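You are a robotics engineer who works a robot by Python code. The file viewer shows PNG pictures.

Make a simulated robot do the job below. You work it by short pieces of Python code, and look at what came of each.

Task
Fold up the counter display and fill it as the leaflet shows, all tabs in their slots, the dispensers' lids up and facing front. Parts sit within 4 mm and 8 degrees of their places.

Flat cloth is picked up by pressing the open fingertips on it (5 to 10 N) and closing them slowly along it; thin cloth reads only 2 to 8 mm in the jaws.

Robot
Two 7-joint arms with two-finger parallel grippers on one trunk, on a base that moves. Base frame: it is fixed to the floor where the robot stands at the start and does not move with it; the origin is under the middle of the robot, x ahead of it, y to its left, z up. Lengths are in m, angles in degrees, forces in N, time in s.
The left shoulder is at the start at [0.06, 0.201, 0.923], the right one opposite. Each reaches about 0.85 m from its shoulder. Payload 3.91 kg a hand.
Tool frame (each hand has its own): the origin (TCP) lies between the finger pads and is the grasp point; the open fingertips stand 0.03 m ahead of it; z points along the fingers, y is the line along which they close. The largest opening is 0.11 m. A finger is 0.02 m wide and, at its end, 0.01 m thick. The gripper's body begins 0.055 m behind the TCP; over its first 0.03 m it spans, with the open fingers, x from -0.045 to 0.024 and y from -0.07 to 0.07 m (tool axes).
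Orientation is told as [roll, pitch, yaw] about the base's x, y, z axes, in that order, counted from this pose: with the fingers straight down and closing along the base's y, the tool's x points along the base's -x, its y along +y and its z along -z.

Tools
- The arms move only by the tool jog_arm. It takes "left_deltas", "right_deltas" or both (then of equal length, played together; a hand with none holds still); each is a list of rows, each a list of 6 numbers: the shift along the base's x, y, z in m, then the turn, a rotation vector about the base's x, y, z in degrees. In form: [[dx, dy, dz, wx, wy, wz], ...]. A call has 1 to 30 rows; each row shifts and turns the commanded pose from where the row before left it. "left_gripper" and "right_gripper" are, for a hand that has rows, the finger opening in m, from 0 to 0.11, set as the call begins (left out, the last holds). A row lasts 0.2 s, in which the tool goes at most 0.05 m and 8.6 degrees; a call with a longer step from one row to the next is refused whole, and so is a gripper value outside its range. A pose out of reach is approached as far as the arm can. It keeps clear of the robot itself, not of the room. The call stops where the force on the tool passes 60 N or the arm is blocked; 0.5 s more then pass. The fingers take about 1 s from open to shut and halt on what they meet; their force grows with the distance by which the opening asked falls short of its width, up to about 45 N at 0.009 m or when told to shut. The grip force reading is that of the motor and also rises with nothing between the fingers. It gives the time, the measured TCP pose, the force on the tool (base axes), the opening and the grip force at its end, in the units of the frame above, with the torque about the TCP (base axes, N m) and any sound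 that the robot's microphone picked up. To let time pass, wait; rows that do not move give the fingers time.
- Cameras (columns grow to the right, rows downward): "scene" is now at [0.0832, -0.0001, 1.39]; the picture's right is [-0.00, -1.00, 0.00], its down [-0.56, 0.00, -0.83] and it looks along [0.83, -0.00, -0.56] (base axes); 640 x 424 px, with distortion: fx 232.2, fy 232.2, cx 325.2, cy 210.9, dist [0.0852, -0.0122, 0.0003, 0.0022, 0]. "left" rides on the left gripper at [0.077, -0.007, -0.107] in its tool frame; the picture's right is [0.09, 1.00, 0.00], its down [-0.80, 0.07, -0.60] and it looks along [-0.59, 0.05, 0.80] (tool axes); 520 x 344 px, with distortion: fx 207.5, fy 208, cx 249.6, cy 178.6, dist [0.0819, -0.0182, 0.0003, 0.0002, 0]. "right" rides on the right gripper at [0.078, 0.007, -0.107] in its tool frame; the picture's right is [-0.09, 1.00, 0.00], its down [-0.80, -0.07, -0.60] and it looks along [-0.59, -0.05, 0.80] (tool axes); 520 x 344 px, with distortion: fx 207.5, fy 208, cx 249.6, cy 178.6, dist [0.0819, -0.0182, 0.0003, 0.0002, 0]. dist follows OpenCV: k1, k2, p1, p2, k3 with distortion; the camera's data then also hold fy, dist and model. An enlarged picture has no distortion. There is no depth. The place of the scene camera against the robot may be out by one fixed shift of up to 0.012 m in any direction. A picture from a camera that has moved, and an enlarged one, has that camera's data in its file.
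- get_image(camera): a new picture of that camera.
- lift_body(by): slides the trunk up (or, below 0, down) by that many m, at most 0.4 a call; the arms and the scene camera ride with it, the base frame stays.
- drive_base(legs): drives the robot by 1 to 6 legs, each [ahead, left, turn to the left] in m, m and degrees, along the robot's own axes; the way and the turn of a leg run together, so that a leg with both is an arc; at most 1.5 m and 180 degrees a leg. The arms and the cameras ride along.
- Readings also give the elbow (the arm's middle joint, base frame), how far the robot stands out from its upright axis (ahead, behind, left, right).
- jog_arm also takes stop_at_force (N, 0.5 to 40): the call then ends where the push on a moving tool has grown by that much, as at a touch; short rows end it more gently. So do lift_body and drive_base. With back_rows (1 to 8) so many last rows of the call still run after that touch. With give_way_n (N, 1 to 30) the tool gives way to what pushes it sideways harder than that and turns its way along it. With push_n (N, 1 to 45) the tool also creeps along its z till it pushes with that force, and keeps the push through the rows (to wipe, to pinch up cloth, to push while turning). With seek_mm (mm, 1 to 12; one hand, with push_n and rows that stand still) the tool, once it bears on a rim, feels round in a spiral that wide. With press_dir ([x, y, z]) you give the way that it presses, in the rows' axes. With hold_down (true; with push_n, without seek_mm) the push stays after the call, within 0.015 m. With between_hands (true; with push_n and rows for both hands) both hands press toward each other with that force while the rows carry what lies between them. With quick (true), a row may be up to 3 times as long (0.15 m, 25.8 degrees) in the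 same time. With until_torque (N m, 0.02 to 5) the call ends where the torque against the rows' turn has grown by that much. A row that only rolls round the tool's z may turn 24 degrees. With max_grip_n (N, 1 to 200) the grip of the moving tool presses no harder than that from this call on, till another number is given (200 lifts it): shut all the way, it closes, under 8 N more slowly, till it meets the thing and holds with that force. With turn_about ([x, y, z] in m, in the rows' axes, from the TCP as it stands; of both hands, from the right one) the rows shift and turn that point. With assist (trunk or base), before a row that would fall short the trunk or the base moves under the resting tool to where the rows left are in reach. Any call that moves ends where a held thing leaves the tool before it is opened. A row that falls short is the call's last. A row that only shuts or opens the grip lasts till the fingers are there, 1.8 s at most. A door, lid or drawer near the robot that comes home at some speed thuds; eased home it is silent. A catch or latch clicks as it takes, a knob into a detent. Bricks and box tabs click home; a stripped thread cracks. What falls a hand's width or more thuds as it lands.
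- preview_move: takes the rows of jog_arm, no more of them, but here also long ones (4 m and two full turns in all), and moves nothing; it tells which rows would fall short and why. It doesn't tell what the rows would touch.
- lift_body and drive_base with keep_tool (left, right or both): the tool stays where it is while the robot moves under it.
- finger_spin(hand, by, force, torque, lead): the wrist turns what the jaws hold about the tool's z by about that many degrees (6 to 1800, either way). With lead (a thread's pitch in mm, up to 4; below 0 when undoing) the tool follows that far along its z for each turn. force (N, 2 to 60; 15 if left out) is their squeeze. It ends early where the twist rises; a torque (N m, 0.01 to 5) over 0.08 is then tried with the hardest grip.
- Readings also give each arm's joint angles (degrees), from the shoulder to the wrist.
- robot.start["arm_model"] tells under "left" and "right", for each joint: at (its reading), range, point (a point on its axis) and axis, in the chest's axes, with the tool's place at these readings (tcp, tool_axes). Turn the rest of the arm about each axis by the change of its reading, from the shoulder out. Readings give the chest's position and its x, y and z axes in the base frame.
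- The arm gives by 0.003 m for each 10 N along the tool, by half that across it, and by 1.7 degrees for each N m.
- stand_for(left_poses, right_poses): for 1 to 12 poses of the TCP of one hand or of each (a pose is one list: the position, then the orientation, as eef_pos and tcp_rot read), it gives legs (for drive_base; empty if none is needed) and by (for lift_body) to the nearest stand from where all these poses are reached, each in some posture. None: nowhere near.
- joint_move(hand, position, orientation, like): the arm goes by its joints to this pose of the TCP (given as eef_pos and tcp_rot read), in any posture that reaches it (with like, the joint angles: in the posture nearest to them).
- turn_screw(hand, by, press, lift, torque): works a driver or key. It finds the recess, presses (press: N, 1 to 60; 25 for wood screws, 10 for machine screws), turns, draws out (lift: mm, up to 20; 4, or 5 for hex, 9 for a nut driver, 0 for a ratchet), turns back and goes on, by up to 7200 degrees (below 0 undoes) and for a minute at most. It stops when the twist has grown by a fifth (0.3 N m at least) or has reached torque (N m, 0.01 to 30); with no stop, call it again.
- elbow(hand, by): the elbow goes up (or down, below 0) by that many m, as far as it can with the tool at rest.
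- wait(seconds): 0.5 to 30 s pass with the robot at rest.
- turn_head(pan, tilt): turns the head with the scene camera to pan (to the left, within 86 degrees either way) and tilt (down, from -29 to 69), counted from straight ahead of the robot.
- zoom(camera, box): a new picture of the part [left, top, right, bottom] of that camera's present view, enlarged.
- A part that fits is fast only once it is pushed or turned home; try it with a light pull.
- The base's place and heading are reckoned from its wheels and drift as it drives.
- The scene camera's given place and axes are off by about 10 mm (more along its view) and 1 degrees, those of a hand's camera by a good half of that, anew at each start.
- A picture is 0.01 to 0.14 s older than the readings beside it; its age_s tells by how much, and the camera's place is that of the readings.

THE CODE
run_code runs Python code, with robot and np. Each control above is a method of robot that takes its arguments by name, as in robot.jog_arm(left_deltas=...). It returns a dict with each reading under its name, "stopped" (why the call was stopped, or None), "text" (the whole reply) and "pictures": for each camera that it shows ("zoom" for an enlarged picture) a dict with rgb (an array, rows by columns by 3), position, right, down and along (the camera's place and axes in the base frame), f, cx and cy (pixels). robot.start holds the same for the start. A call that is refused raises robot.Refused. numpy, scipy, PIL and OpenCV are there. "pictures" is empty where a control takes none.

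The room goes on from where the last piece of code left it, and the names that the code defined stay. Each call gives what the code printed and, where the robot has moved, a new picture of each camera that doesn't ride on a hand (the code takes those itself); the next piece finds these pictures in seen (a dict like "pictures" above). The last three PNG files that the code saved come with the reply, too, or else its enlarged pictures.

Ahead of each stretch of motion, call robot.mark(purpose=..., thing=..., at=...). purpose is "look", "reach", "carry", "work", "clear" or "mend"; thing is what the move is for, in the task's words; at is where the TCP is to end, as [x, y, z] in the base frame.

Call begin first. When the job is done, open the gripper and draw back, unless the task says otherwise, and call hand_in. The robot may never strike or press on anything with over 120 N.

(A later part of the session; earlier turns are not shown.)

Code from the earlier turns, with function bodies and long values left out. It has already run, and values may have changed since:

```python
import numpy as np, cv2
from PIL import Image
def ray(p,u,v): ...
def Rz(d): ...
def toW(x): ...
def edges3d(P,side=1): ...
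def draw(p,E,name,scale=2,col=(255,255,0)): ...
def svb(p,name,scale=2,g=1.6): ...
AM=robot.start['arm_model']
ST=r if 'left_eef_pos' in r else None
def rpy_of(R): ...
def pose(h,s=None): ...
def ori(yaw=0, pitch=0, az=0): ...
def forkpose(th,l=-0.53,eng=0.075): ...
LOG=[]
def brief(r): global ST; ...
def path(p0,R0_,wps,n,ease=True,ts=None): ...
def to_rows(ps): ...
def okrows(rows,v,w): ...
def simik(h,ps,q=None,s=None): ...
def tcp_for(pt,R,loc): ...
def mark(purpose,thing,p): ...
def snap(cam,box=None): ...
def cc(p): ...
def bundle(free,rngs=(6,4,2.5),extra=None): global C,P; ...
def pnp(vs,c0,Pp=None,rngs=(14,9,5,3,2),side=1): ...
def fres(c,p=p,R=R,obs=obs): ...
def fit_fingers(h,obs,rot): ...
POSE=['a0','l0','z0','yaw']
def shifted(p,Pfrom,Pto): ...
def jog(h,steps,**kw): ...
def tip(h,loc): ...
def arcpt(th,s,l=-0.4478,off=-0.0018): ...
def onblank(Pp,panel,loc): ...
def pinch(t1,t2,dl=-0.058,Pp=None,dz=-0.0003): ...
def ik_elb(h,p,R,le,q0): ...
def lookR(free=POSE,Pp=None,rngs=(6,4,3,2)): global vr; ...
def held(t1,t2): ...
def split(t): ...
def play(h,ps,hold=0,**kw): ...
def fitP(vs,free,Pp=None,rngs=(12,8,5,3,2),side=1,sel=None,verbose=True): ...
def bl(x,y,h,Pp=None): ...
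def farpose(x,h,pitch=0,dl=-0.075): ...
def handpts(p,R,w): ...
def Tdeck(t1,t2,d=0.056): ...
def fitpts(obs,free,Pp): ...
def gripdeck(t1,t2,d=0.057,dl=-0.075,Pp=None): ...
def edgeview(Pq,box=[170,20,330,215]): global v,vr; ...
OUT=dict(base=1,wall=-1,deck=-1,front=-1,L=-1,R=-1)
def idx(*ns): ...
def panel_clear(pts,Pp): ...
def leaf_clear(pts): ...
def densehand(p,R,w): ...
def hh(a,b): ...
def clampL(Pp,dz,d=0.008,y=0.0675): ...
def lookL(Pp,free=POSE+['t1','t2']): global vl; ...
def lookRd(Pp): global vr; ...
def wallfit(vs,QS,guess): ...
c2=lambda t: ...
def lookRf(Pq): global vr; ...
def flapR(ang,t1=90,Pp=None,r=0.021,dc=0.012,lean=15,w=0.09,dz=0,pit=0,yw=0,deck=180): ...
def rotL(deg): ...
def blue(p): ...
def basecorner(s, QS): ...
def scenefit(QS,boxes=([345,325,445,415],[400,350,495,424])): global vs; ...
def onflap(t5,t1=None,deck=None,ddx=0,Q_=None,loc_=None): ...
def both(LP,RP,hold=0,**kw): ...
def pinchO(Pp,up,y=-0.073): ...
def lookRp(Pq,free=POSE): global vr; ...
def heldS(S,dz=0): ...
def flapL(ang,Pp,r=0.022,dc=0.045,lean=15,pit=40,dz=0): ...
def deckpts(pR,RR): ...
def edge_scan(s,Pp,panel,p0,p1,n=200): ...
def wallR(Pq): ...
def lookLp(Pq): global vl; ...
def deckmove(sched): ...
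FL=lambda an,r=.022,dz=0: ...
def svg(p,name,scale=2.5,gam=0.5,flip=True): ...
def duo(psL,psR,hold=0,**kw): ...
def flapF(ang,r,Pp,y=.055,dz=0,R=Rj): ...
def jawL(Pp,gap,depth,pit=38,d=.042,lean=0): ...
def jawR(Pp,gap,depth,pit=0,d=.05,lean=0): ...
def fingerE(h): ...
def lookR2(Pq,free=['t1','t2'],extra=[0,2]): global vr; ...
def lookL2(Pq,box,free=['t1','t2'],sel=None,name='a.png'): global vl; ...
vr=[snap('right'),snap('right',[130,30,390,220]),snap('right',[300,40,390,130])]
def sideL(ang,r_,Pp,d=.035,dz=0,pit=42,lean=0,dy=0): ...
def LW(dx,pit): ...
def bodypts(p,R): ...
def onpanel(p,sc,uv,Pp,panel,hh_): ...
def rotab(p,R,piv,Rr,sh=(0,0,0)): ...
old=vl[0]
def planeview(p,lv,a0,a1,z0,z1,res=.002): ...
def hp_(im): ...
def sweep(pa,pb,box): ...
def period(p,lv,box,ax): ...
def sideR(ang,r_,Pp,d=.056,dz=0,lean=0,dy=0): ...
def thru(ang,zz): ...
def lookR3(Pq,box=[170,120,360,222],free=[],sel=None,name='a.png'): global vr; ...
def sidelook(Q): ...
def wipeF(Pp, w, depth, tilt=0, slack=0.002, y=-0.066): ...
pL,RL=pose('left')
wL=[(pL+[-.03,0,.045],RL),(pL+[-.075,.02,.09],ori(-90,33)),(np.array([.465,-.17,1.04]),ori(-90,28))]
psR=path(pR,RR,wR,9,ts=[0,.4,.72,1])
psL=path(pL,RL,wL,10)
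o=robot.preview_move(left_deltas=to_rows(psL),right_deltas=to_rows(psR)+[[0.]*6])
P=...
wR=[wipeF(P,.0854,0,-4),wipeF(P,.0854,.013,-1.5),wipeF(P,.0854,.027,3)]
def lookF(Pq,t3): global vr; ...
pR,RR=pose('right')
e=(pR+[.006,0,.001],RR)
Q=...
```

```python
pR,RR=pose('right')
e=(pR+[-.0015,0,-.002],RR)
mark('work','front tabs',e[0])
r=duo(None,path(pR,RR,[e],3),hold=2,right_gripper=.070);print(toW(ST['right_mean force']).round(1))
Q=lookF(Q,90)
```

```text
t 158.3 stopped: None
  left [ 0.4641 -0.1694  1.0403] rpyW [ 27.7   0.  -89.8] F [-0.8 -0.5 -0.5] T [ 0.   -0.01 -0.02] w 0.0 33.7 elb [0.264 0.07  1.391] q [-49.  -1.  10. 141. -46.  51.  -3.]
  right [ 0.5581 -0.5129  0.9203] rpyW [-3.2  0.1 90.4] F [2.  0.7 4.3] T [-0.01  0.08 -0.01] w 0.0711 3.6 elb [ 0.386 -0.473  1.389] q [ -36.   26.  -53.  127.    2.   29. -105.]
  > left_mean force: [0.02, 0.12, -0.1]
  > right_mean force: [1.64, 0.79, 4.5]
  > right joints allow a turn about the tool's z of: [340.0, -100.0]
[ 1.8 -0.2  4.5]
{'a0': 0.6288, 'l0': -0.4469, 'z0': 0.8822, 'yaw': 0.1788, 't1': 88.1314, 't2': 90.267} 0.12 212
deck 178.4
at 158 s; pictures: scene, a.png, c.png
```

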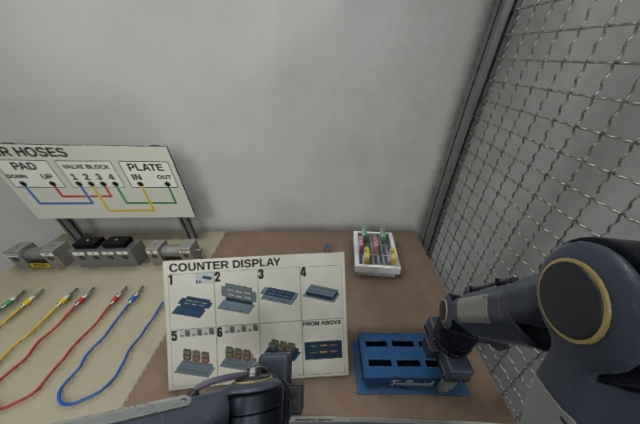

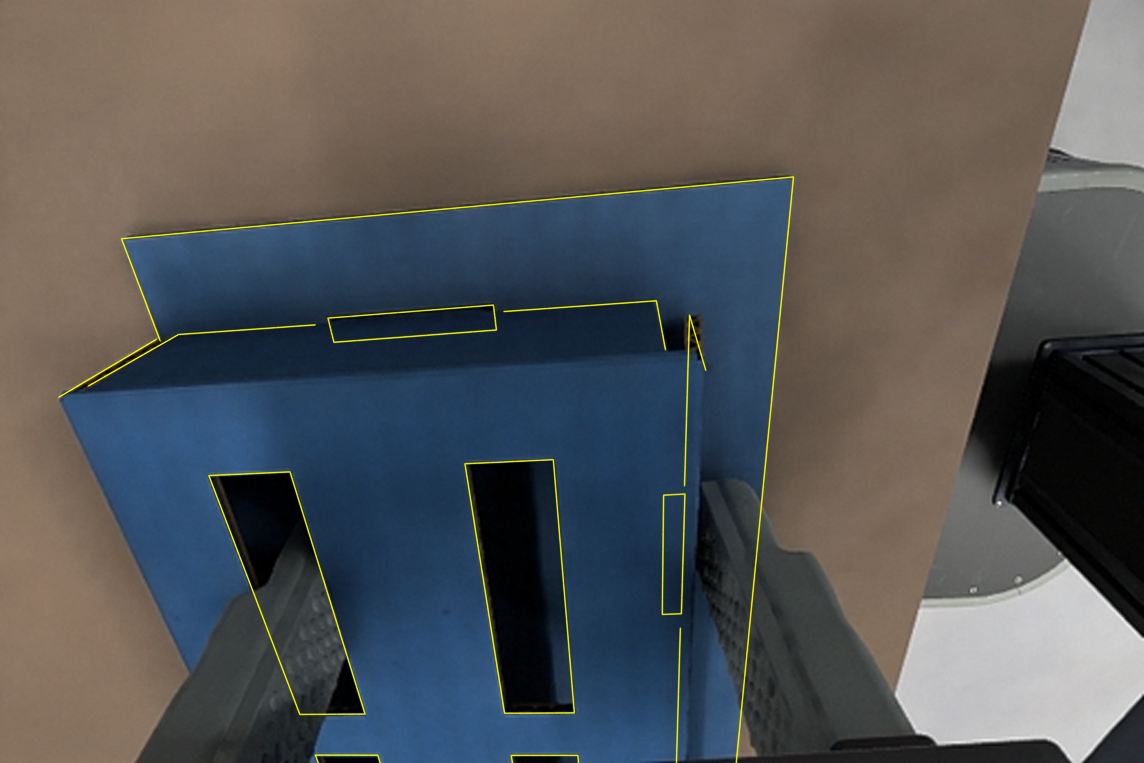

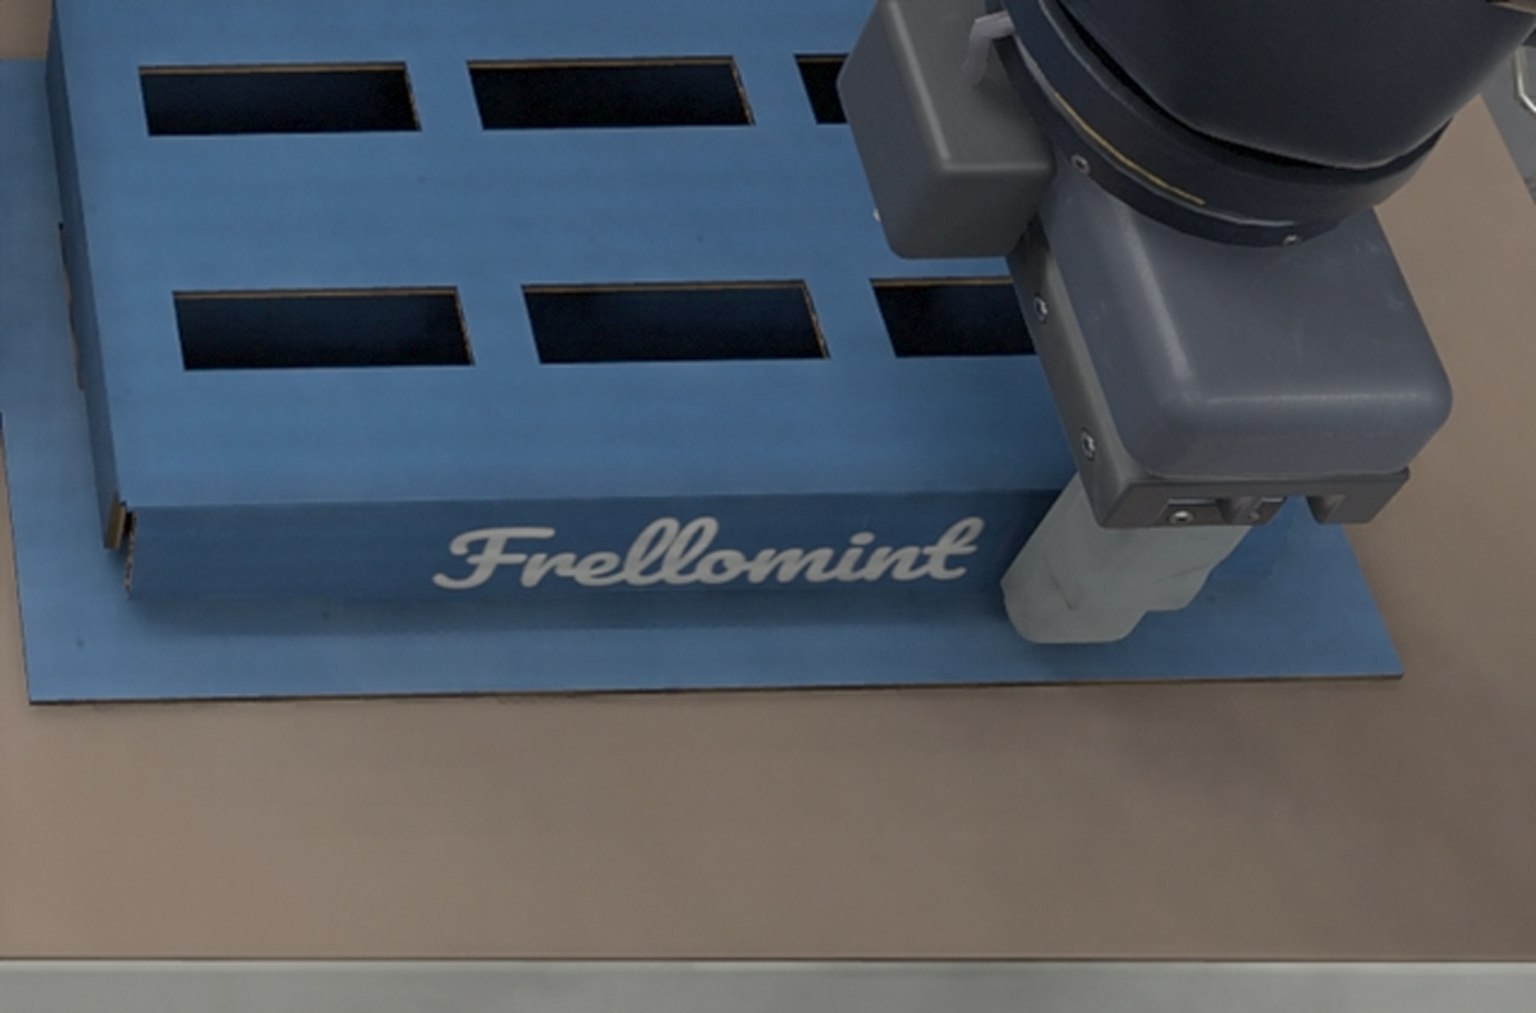

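```python
pR,RR=pose('right')
e=(pR+[0,0,-.002],RR)
mark('work','front tabs',e[0])
r=duo(None,path(pR,RR,[e],1),hold=3,right_gripper=.0668);print(toW(ST['right_mean force']).round(1))
Q=lookF(Q,90)
```

```text
t 159.2 stopped: None
  left [ 0.4641 -0.1694  1.0403] rpyW [ 27.7   0.  -89.8] F [0.2 0.2 0.1] T [-0.01 -0.03 -0.03] w 0.0 33.6 elb [0.264 0.07  1.391] q [-49.  -1.  10. 141. -46.  51.  -3.]
  right [ 0.5577 -0.5136  0.9171] rpyW [-3.2  0.1 90.3] F [1.2 0.4 3.1] T [ 0.01  0.03 -0.01] w 0.0677 2.9 elb [ 0.388 -0.473  1.389] q [ -35.   26.  -52.  127.    3.   29. -106.]
  > left_mean force: [0.04, 0.25, 0.3]
  > right_mean force: [-0.58, -0.01, 4.84]
  > right joints allow a turn about the tool's z of: [340.0, -100.0]
  > heard: click, click
[-0.5  0.3  4.8]
{'a0': 0.6282, 'l0': -0.4469, 'z0': 0.8824, 'yaw': 0.2286, 't1': 89.2589, 't2': 90.3811} 0.13 210
deck 179.6
at 159 s; pictures: scene, a.png, c.png
```

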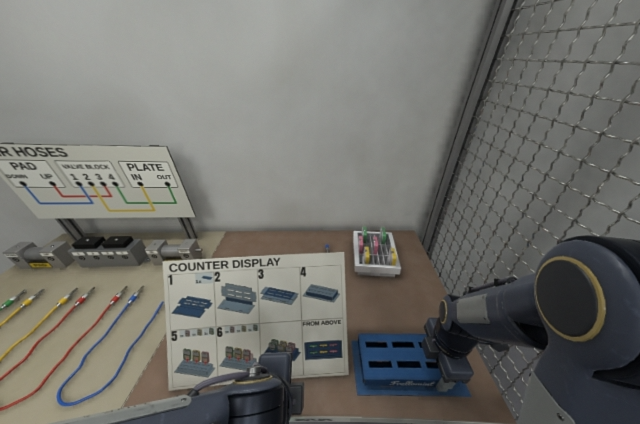

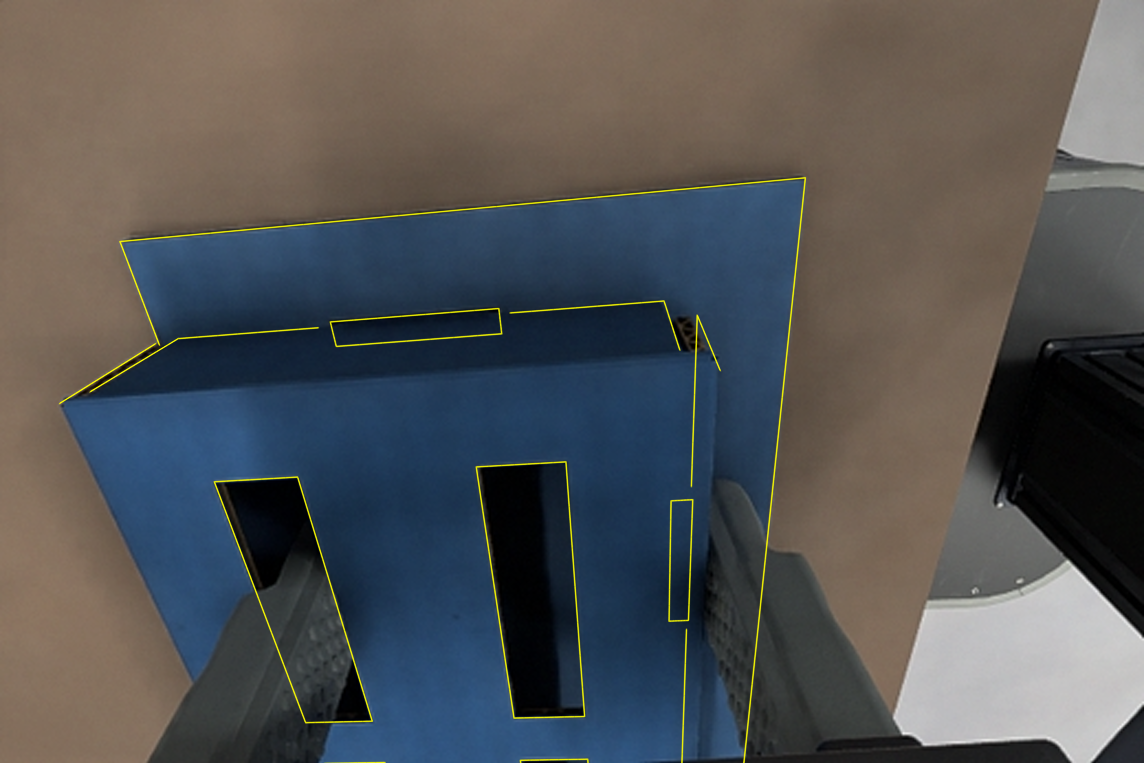

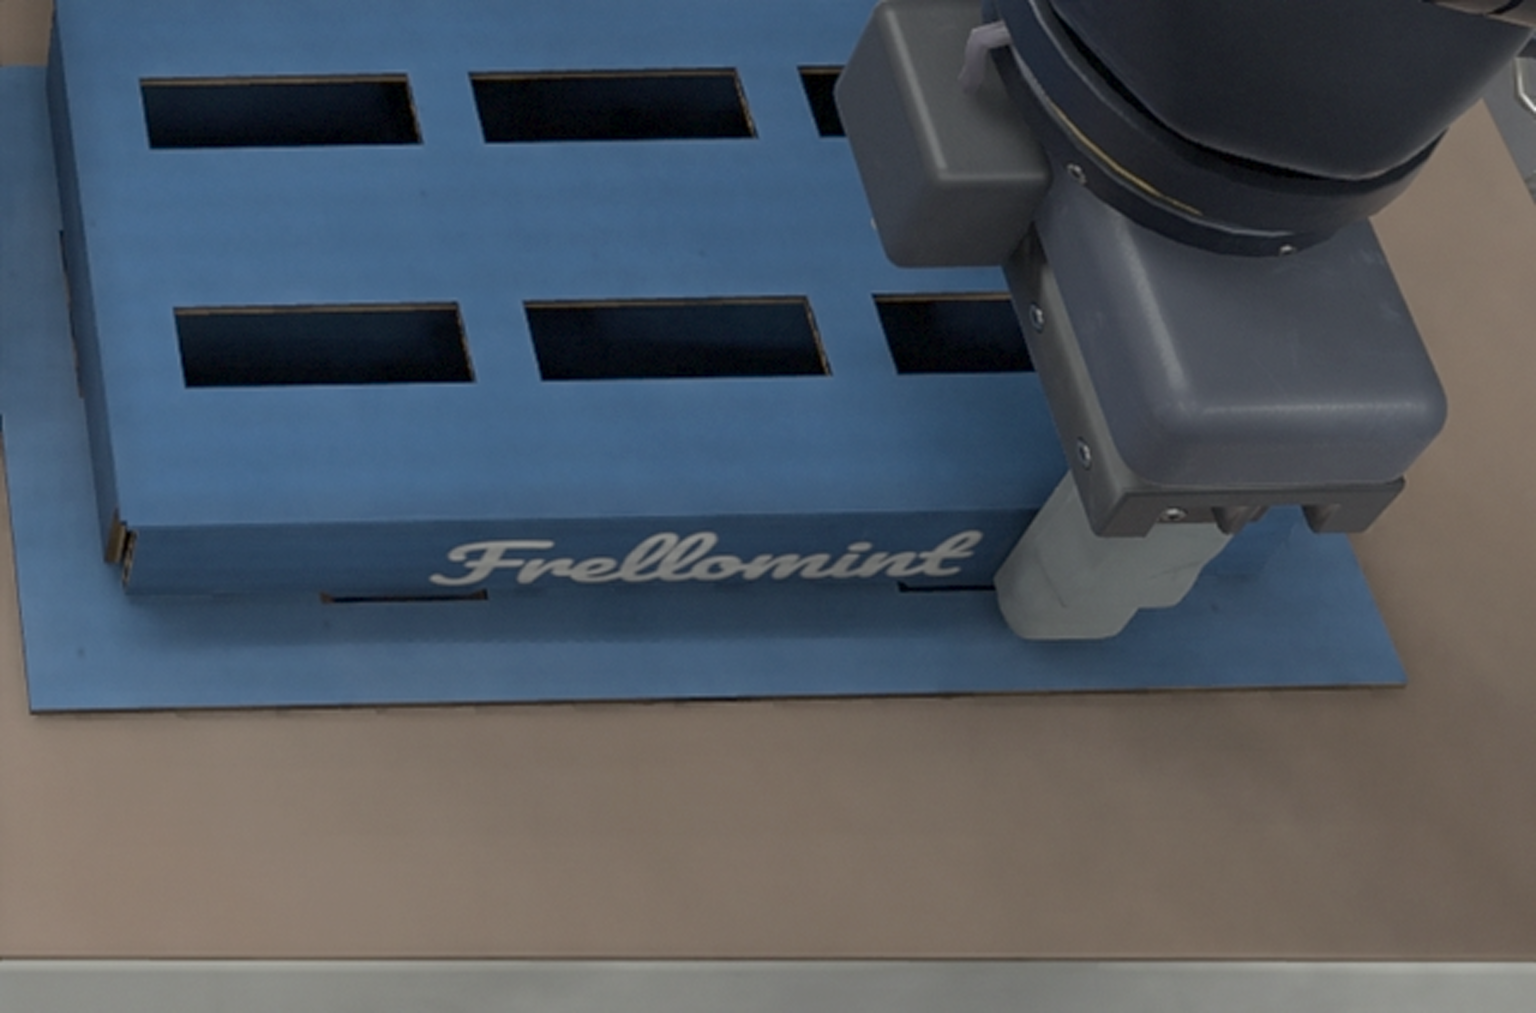

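```python
pR,RR=pose('right')
mark('work','tabs of the counter display',pR+[0,0,.008])
ps=[(pR+[0,0,dz],RR) for dz in(0,0,-.001,-.001,.002,.005,.008)]
r=duo(None,ps,right_gripper=.063)
Q=lookF({**Q,'z0':Q['z0']+.006},90)
zc=snap('scene',[345,222,410,280]);svb(zc,'b.png',2.6,1.15)
```

```text
t 161.1 stopped: None
  left [ 0.4642 -0.1696  1.0404] rpyW [ 27.7   0.  -89.8] F [ 0.4  0.  -0.6] T [-0.01 -0.01 -0.02] w 0.0 34.3 elb [0.264 0.07  1.391] q [-49.  -1.  10. 141. -46.  51.  -3.]
  right [ 0.5575 -0.5153  0.9251] rpyW [-3.1  0.1 90.2] F [-0.1 -0.2 -1. ] T [-0.01  0.01 -0.01] w 0.0664 18.6 elb [ 0.381 -0.478  1.39 ] q [ -37.   25.  -54.  127.    2.   30. -105.]
  > right joints allow a turn about the tool's z of: [330.0, -100.0]
{'a0': 0.6256, 'l0': -0.4488, 'z0': 0.8888, 'yaw': 0.283, 't1': 89.514, 't2': 90.3066} 0.14 205
deck 179.8
at 161 s; pictures: scene, a.png, c.png, b.png
```

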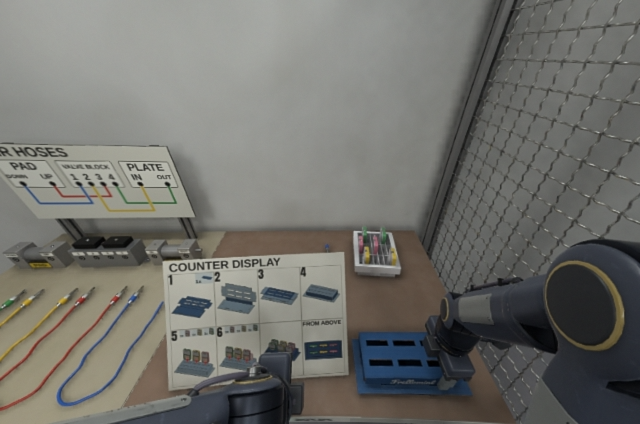

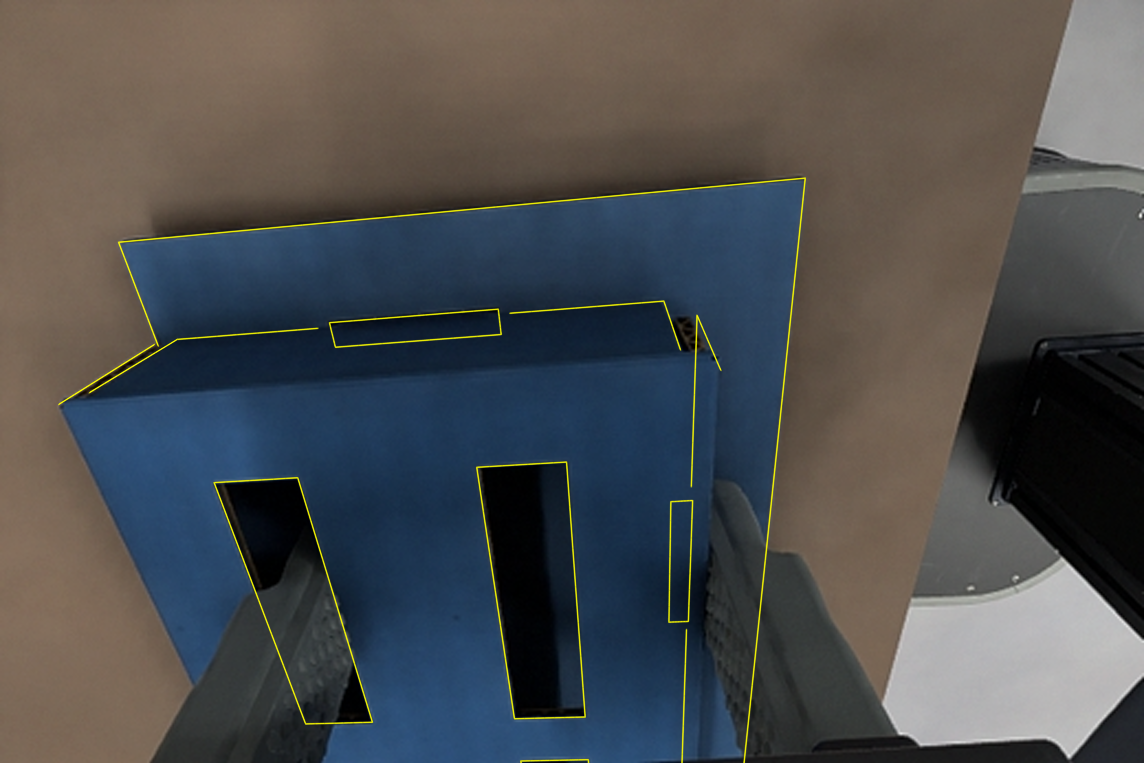

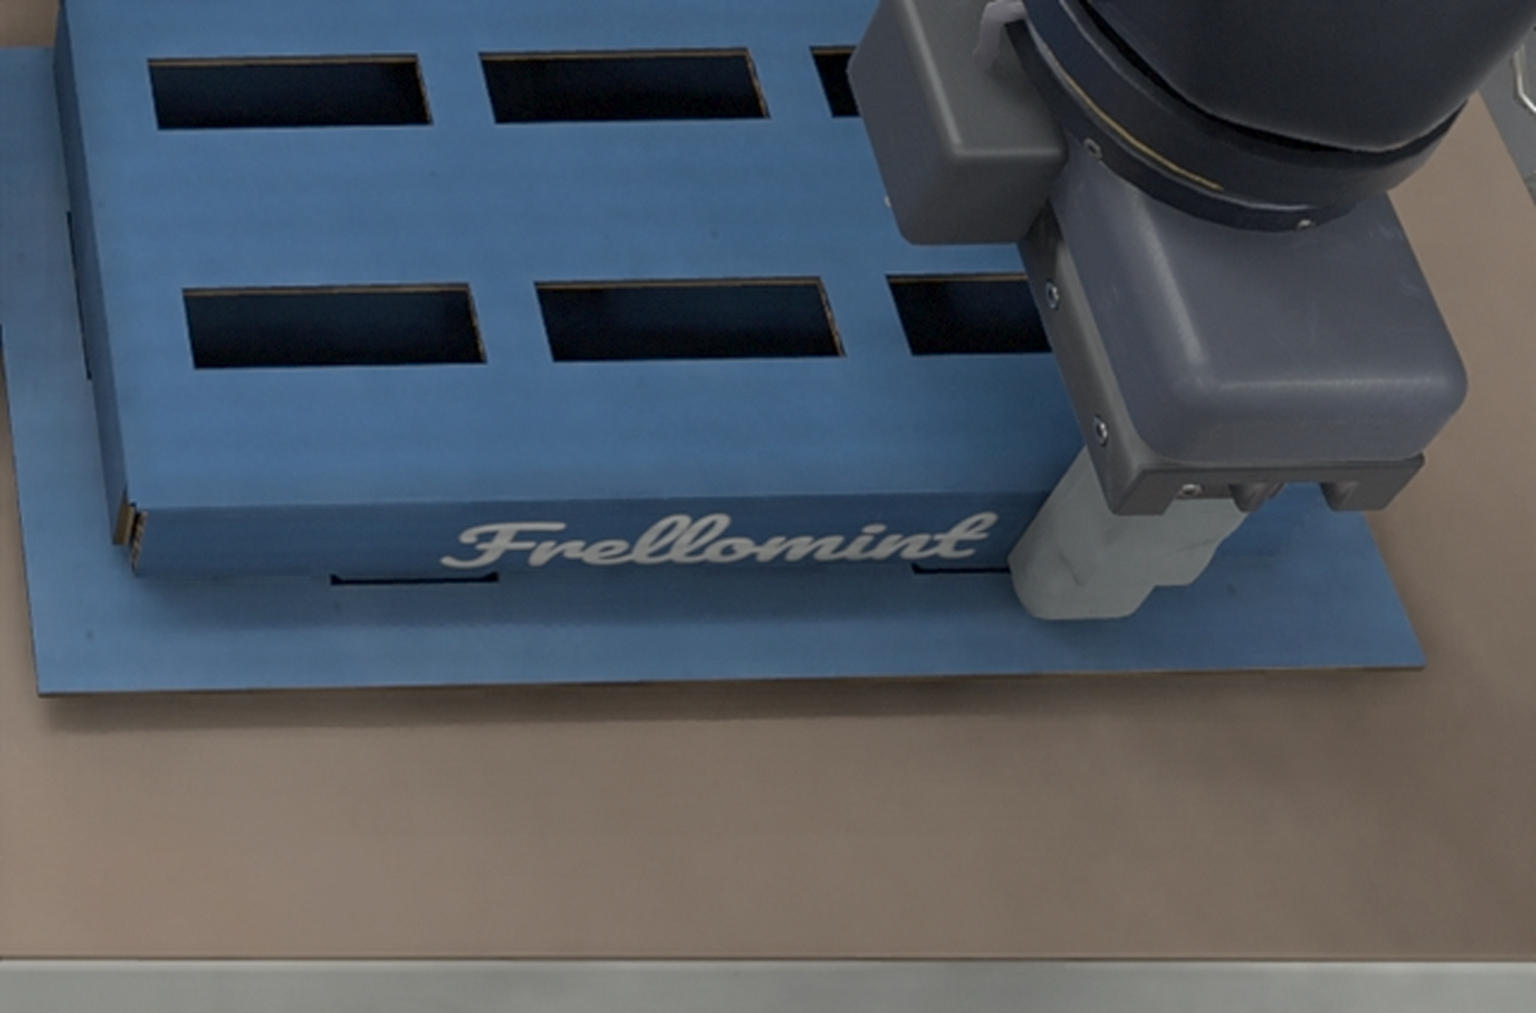

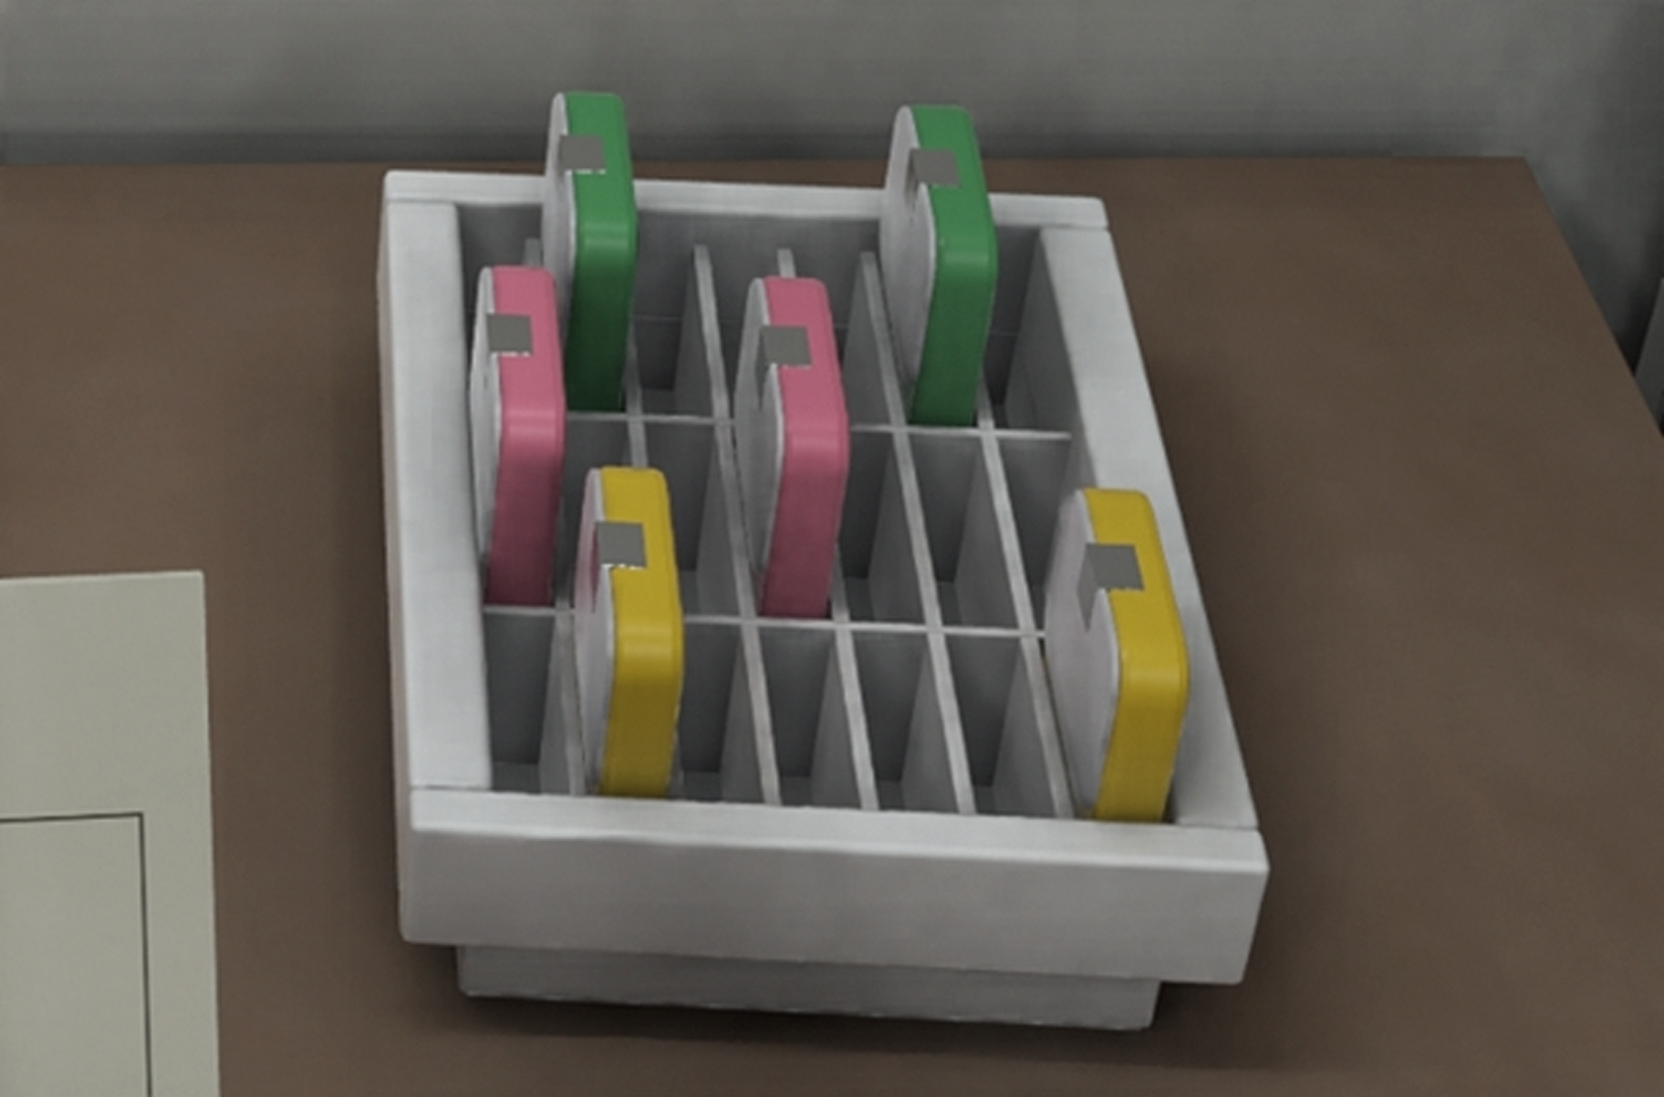

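```python
svb(snap('scene',[166,318,258,385]),'a.png',2.2,1.3);svb(snap('scene',[256,316,350,380]),'b.png',2.2,1.3)
def pix(p,sc,uv): return ray(cc(p),(uv[0]+.5)/sc-.5,(uv[1]+.5)/sc-.5)
def atz(p,sc,uv,z): o,d=pix(p,sc,uv);return toW(o+d*(z-o[2])/d[2])
clasps=dict(gL=(583,152),gR=(936,167),pL=(509,333),pR=(787,345),yL=(621,543),yR=(1114,566))
for k,uv in clasps.items(): print(k,atz(zc,2.6,uv,.971).round(4))
for uv in((413,826),(1267,868),(386,172),(1103,198)): print(atz(zc,2.6,uv,.934).round(4))
im=old['rgb'][60:200,365:515];Image.fromarray(cv2.resize(im,None,fx=7,fy=7,interpolation=cv2.INTER_CUBIC)).save('c.png')
```

```text
gL [ 0.9967 -0.4045  0.971 ]
gR [ 0.9901 -0.476   0.971 ]
pL [ 0.9404 -0.3817  0.971 ]
pR [ 0.9357 -0.4353  0.971 ]
yL [ 0.8812 -0.3945  0.971 ]
yR [ 0.8733 -0.4837  0.971 ]
[ 0.8469 -0.3543  0.934 ]
[ 0.8338 -0.5071  0.934 ]
[ 1.0369 -0.3704  0.934 ]
[ 1.0245 -0.5242  0.934 ]
at 161 s; pictures: a.png, b.png, c.png
```

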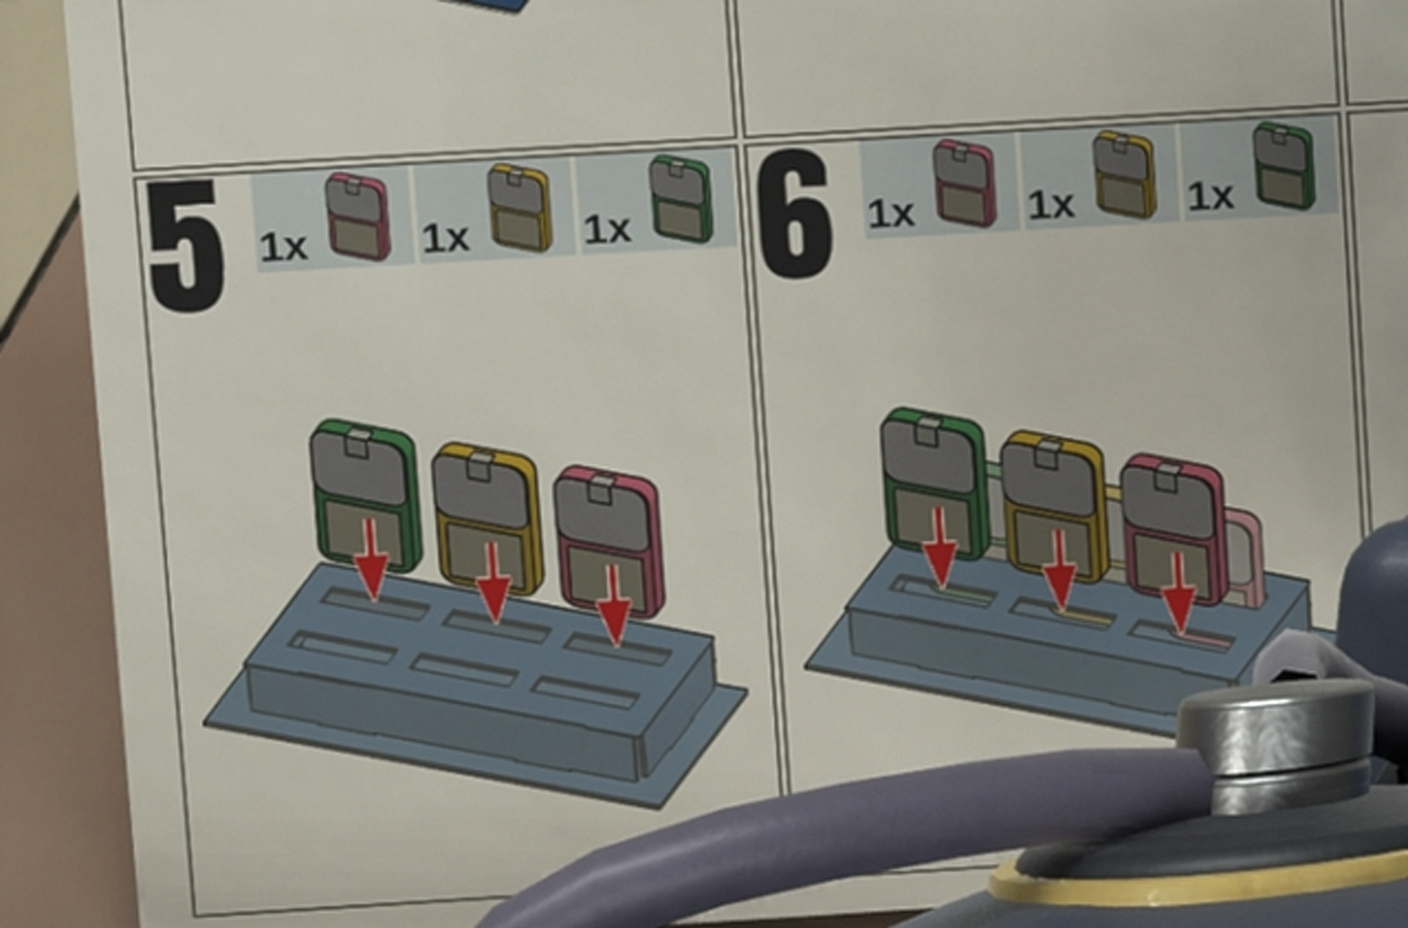

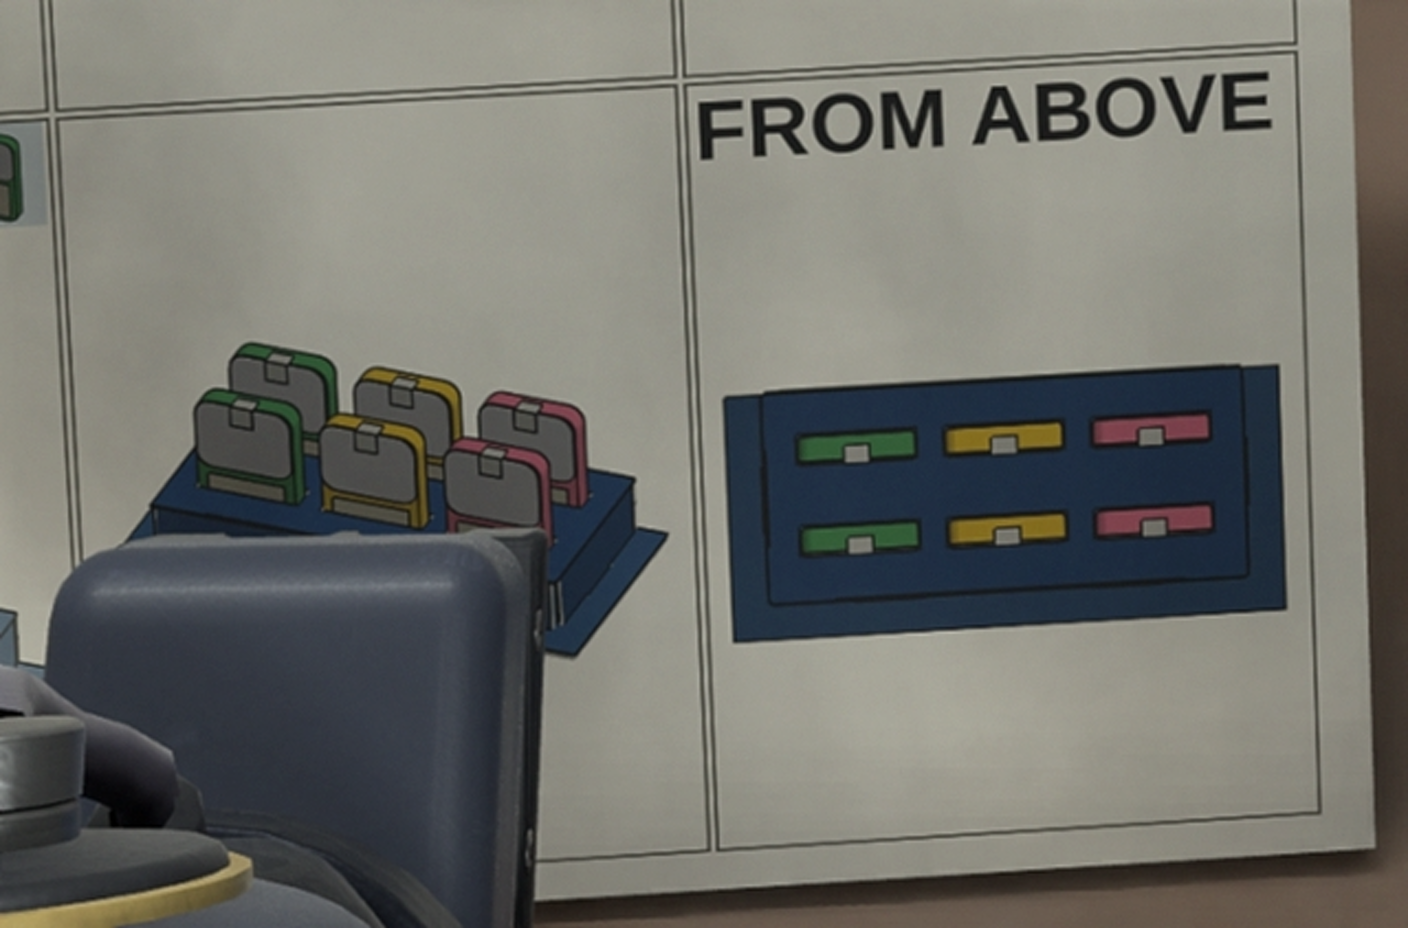

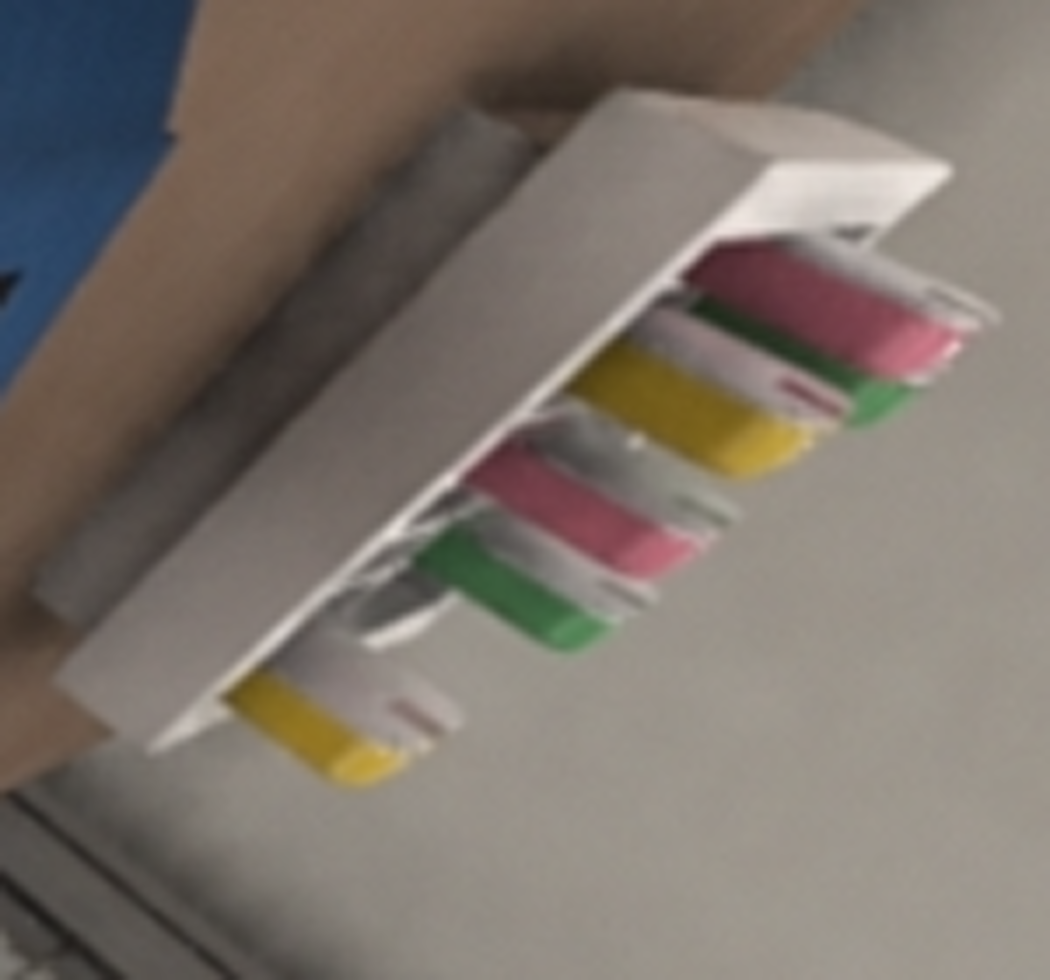

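```python
CY=-4.85
DP={k:atz(zc,2.6,uv,.971)+Rz(CY)@[0,-.0023,0] for k,uv in clasps.items()}
PIT=dict(gL=35,gR=33,pL=22,pR=21,yL=10,yR=10)
def graspP(k,dz=0,da=0):
    p_=PIT[k];R=Rz(CY)@ori(0,p_)
    return DP[k]+Rz(CY)@[-.014*np.sin(np.radians(p_))+da,0,-.002+dz],R
def holeP(Pp,row,col): return onblank(Pp,'deck',[Pp['h1'] if row==0 else Pp['h2'],col*Pp['hp'],-.0015])[0]
PD={**Q,'z0':.8825,'a0':.634,'t1':89.6,'t2':90.3,'t3':91}
def placeP(k,row,col,dz):
    p_=PIT[k];R=Rz(PD['yaw']+90)@ori(0,p_);x=holeP(PD,row,col)
    return np.array([x[0],x[1]-.014*np.sin(np.radians(p_)),.959+dz]),R
seq=[('gR',0,1),('yR',0,0),('pR',0,-1),('gL',1,1),('yL',1,0),('pL',1,-1)]
pR,RR=pose('right');cur=(pR+[.008,0,.035],RR);q=None;allps=[(pR,RR),cur]
for k,row,col in seq:
    segs=[graspP(k,.047,-.01),graspP(k),graspP(k,.092),placeP(k,row,col,.1),placeP(k,row,col,0),placeP(k,row,col,.055)]
    ps=[]
    for w in segs: ps+=path(*cur,[w],10,ease=False)[1:];cur=w
    o_=simik('right',ps,q);q=o_[-1][0];qs=np.array([x[0] for x in o_])
    print(k,'err',max(x[3] for x in o_).round(4),'elb l',min(x[1][1] for x in o_).round(3),'dq',np.abs(np.diff(qs,axis=0)).max(0).round(0),'grasp',qs[19].round(0),'place',qs[49].round(0),'hand l',min(densehand(*w,.03)[:,1].min() for w in ps).round(3),'leaf',min(leaf_clear(densehand(*w,.03)) for w in ps))
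    if k in('gR','yR'): allps+=segs
print(AM['right']['range']);print(robot.preview_move(right_deltas=to_rows(allps))['text'])
```

```text
gR err 0.0 elb l -0.515 dq [ 7.  8.  4. 18.  7.  7. 17.] grasp [-18.  73. -60.  41.  44.  47. -13.] place [ -23.   28.  -34.  115.   38.   50. -125.] hand l -0.619 leaf 0.0623
yR err 0.0 elb l -0.496 dq [ 5.  5.  3. 11.  4.  6. 12.] grasp [-24.  66. -62.  54.  38.  67. -15.] place [ -39.   29.  -49.  114.   16.   46. -108.] hand l -0.582 leaf 0.0704
pR err 0.0 elb l -0.516 dq [ 5.  6.  2. 15.  5.  6. 16.] grasp [-25.  72. -64.  46.  43.  59. -10.] place [ -21.   27.  -49.  109.   26.   56. -130.] hand l -0.664 leaf 0.1002
gL err 0.0 elb l -0.526 dq [ 8.  8.  6. 21.  6.  8. 21.] grasp [-25.  79. -69.  40.  51.  47.  -7.] place [ -32.   26.  -46.  124.   44.   51. -134.] hand l -0.656 leaf 0.0617
yL err 0.0 elb l -0.487 dq [ 8.  7.  4. 14.  8.  7. 14.] grasp [-32.  73. -69.  51.  46.  71.  -8.] place [ -51.   27.  -62.  123.   19.   44. -112.] hand l -0.574 leaf 0.0504
pL err 0.0 elb l -0.526 dq [ 7.  7.  3. 19.  8.  7. 18.] grasp [-30.  77. -71.  44.  50.  61.  -5.] place [ -29.   25.  -61.  117.   28.   55. -137.] hand l -0.666 leaf 0.0711
[[-129.0, 129.0], [-84.0, 118.0], [-147.0, 147.0], [2.0, 152.0], [-164.0, 164.0], [-115.0, 115.0], [-172.0, 172.0]]
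every row is in reach
at 161 s; pictures: scene
```

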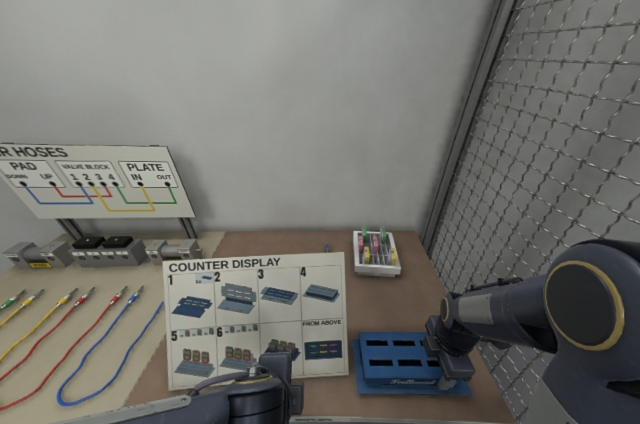

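```python
def rb(r):
    global ST
    ST=r;LOG.append(r);p,R=pose('right')
    print('t',r['time_s'],'stopped:',r['stopped'],p.round(4),rpy_of(R).round(1),'F',toW(r['right_force']).round(1),'T',toW(r['right_wrist_torque']).round(2),'w',r['right_gripper_width'],r['right_gripper_force'],'elb',toW(r['right_elbow']).round(3),np.round(r['right_joint angles']),[ln for ln in r['text'].split('\n') if ln.startswith('heard')])
def runR(ps,hold=0,**kw):
    r=robot.jog_arm(right_deltas=to_rows(ps)+[[0.]*6]*hold,**kw);rb(r);return r
def auto(wps,v=.042,w=8.2,start=None,nmin=3,ts=None):
    for n in range(nmin,31):
        ps=path(*(start or pose('right')),wps,n,ts=ts)
        if okrows(to_rows(ps),v,w): return ps
    raise ValueError('too long')
pR,RR=pose('right');e=(pR+[.008,0,-.0075],RR)
mark('carry','counter display',e[0]);r=runR(path(pR,RR,[e],3))
pR,RR=pose('right');g=graspP('gR',.047,-.01)
ps=auto([(pR+[.0015,0,.03],RR),(pR+[.012,0,.055],ori(86,0)),g],ts=[0,.1,.19,1])
print(len(ps),[panel_clear(densehand(*w,.0705),PD)[1] for w in ps[:9]])
mark('reach','green dispenser',g[0]);r=runR([ps[0]]+ps,right_gripper=.0705)
rr=snap('right');svg(rr,'a.png',2.4,.75,True)
svb(snap('scene',[340,320,490,420]),'c.png',2,1.4)
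```

```text
t 162.0 stopped: None [ 0.5661 -0.5163  0.9168] [-2.9  0.1 90.1] F [-0.5 -0.9  1.3] T [-0.06  0.06 -0.01] w 0.0664 19.6 elb [ 0.392 -0.478  1.385] [ -34.   27.  -51.  125.    3.   30. -106.] []
23 [0.0, 0.0001, 0.0001, 0.0002, 0.0, 0.0134, 0.028, 0.0326, 0.037]
t 167.9 stopped: None [ 0.9735 -0.4781  1.0151] [ -0.2 -33.1  -4.8] F [ 0.2 -0.4 -0.7] T [-0.01  0.01 -0.03] w 0.0707 0.1 elb [ 0.56  -0.386  1.228] [-21.  68. -61.  44.  42.  50. -13.] []
at 168 s; pictures: scene, a.png, c.png
```

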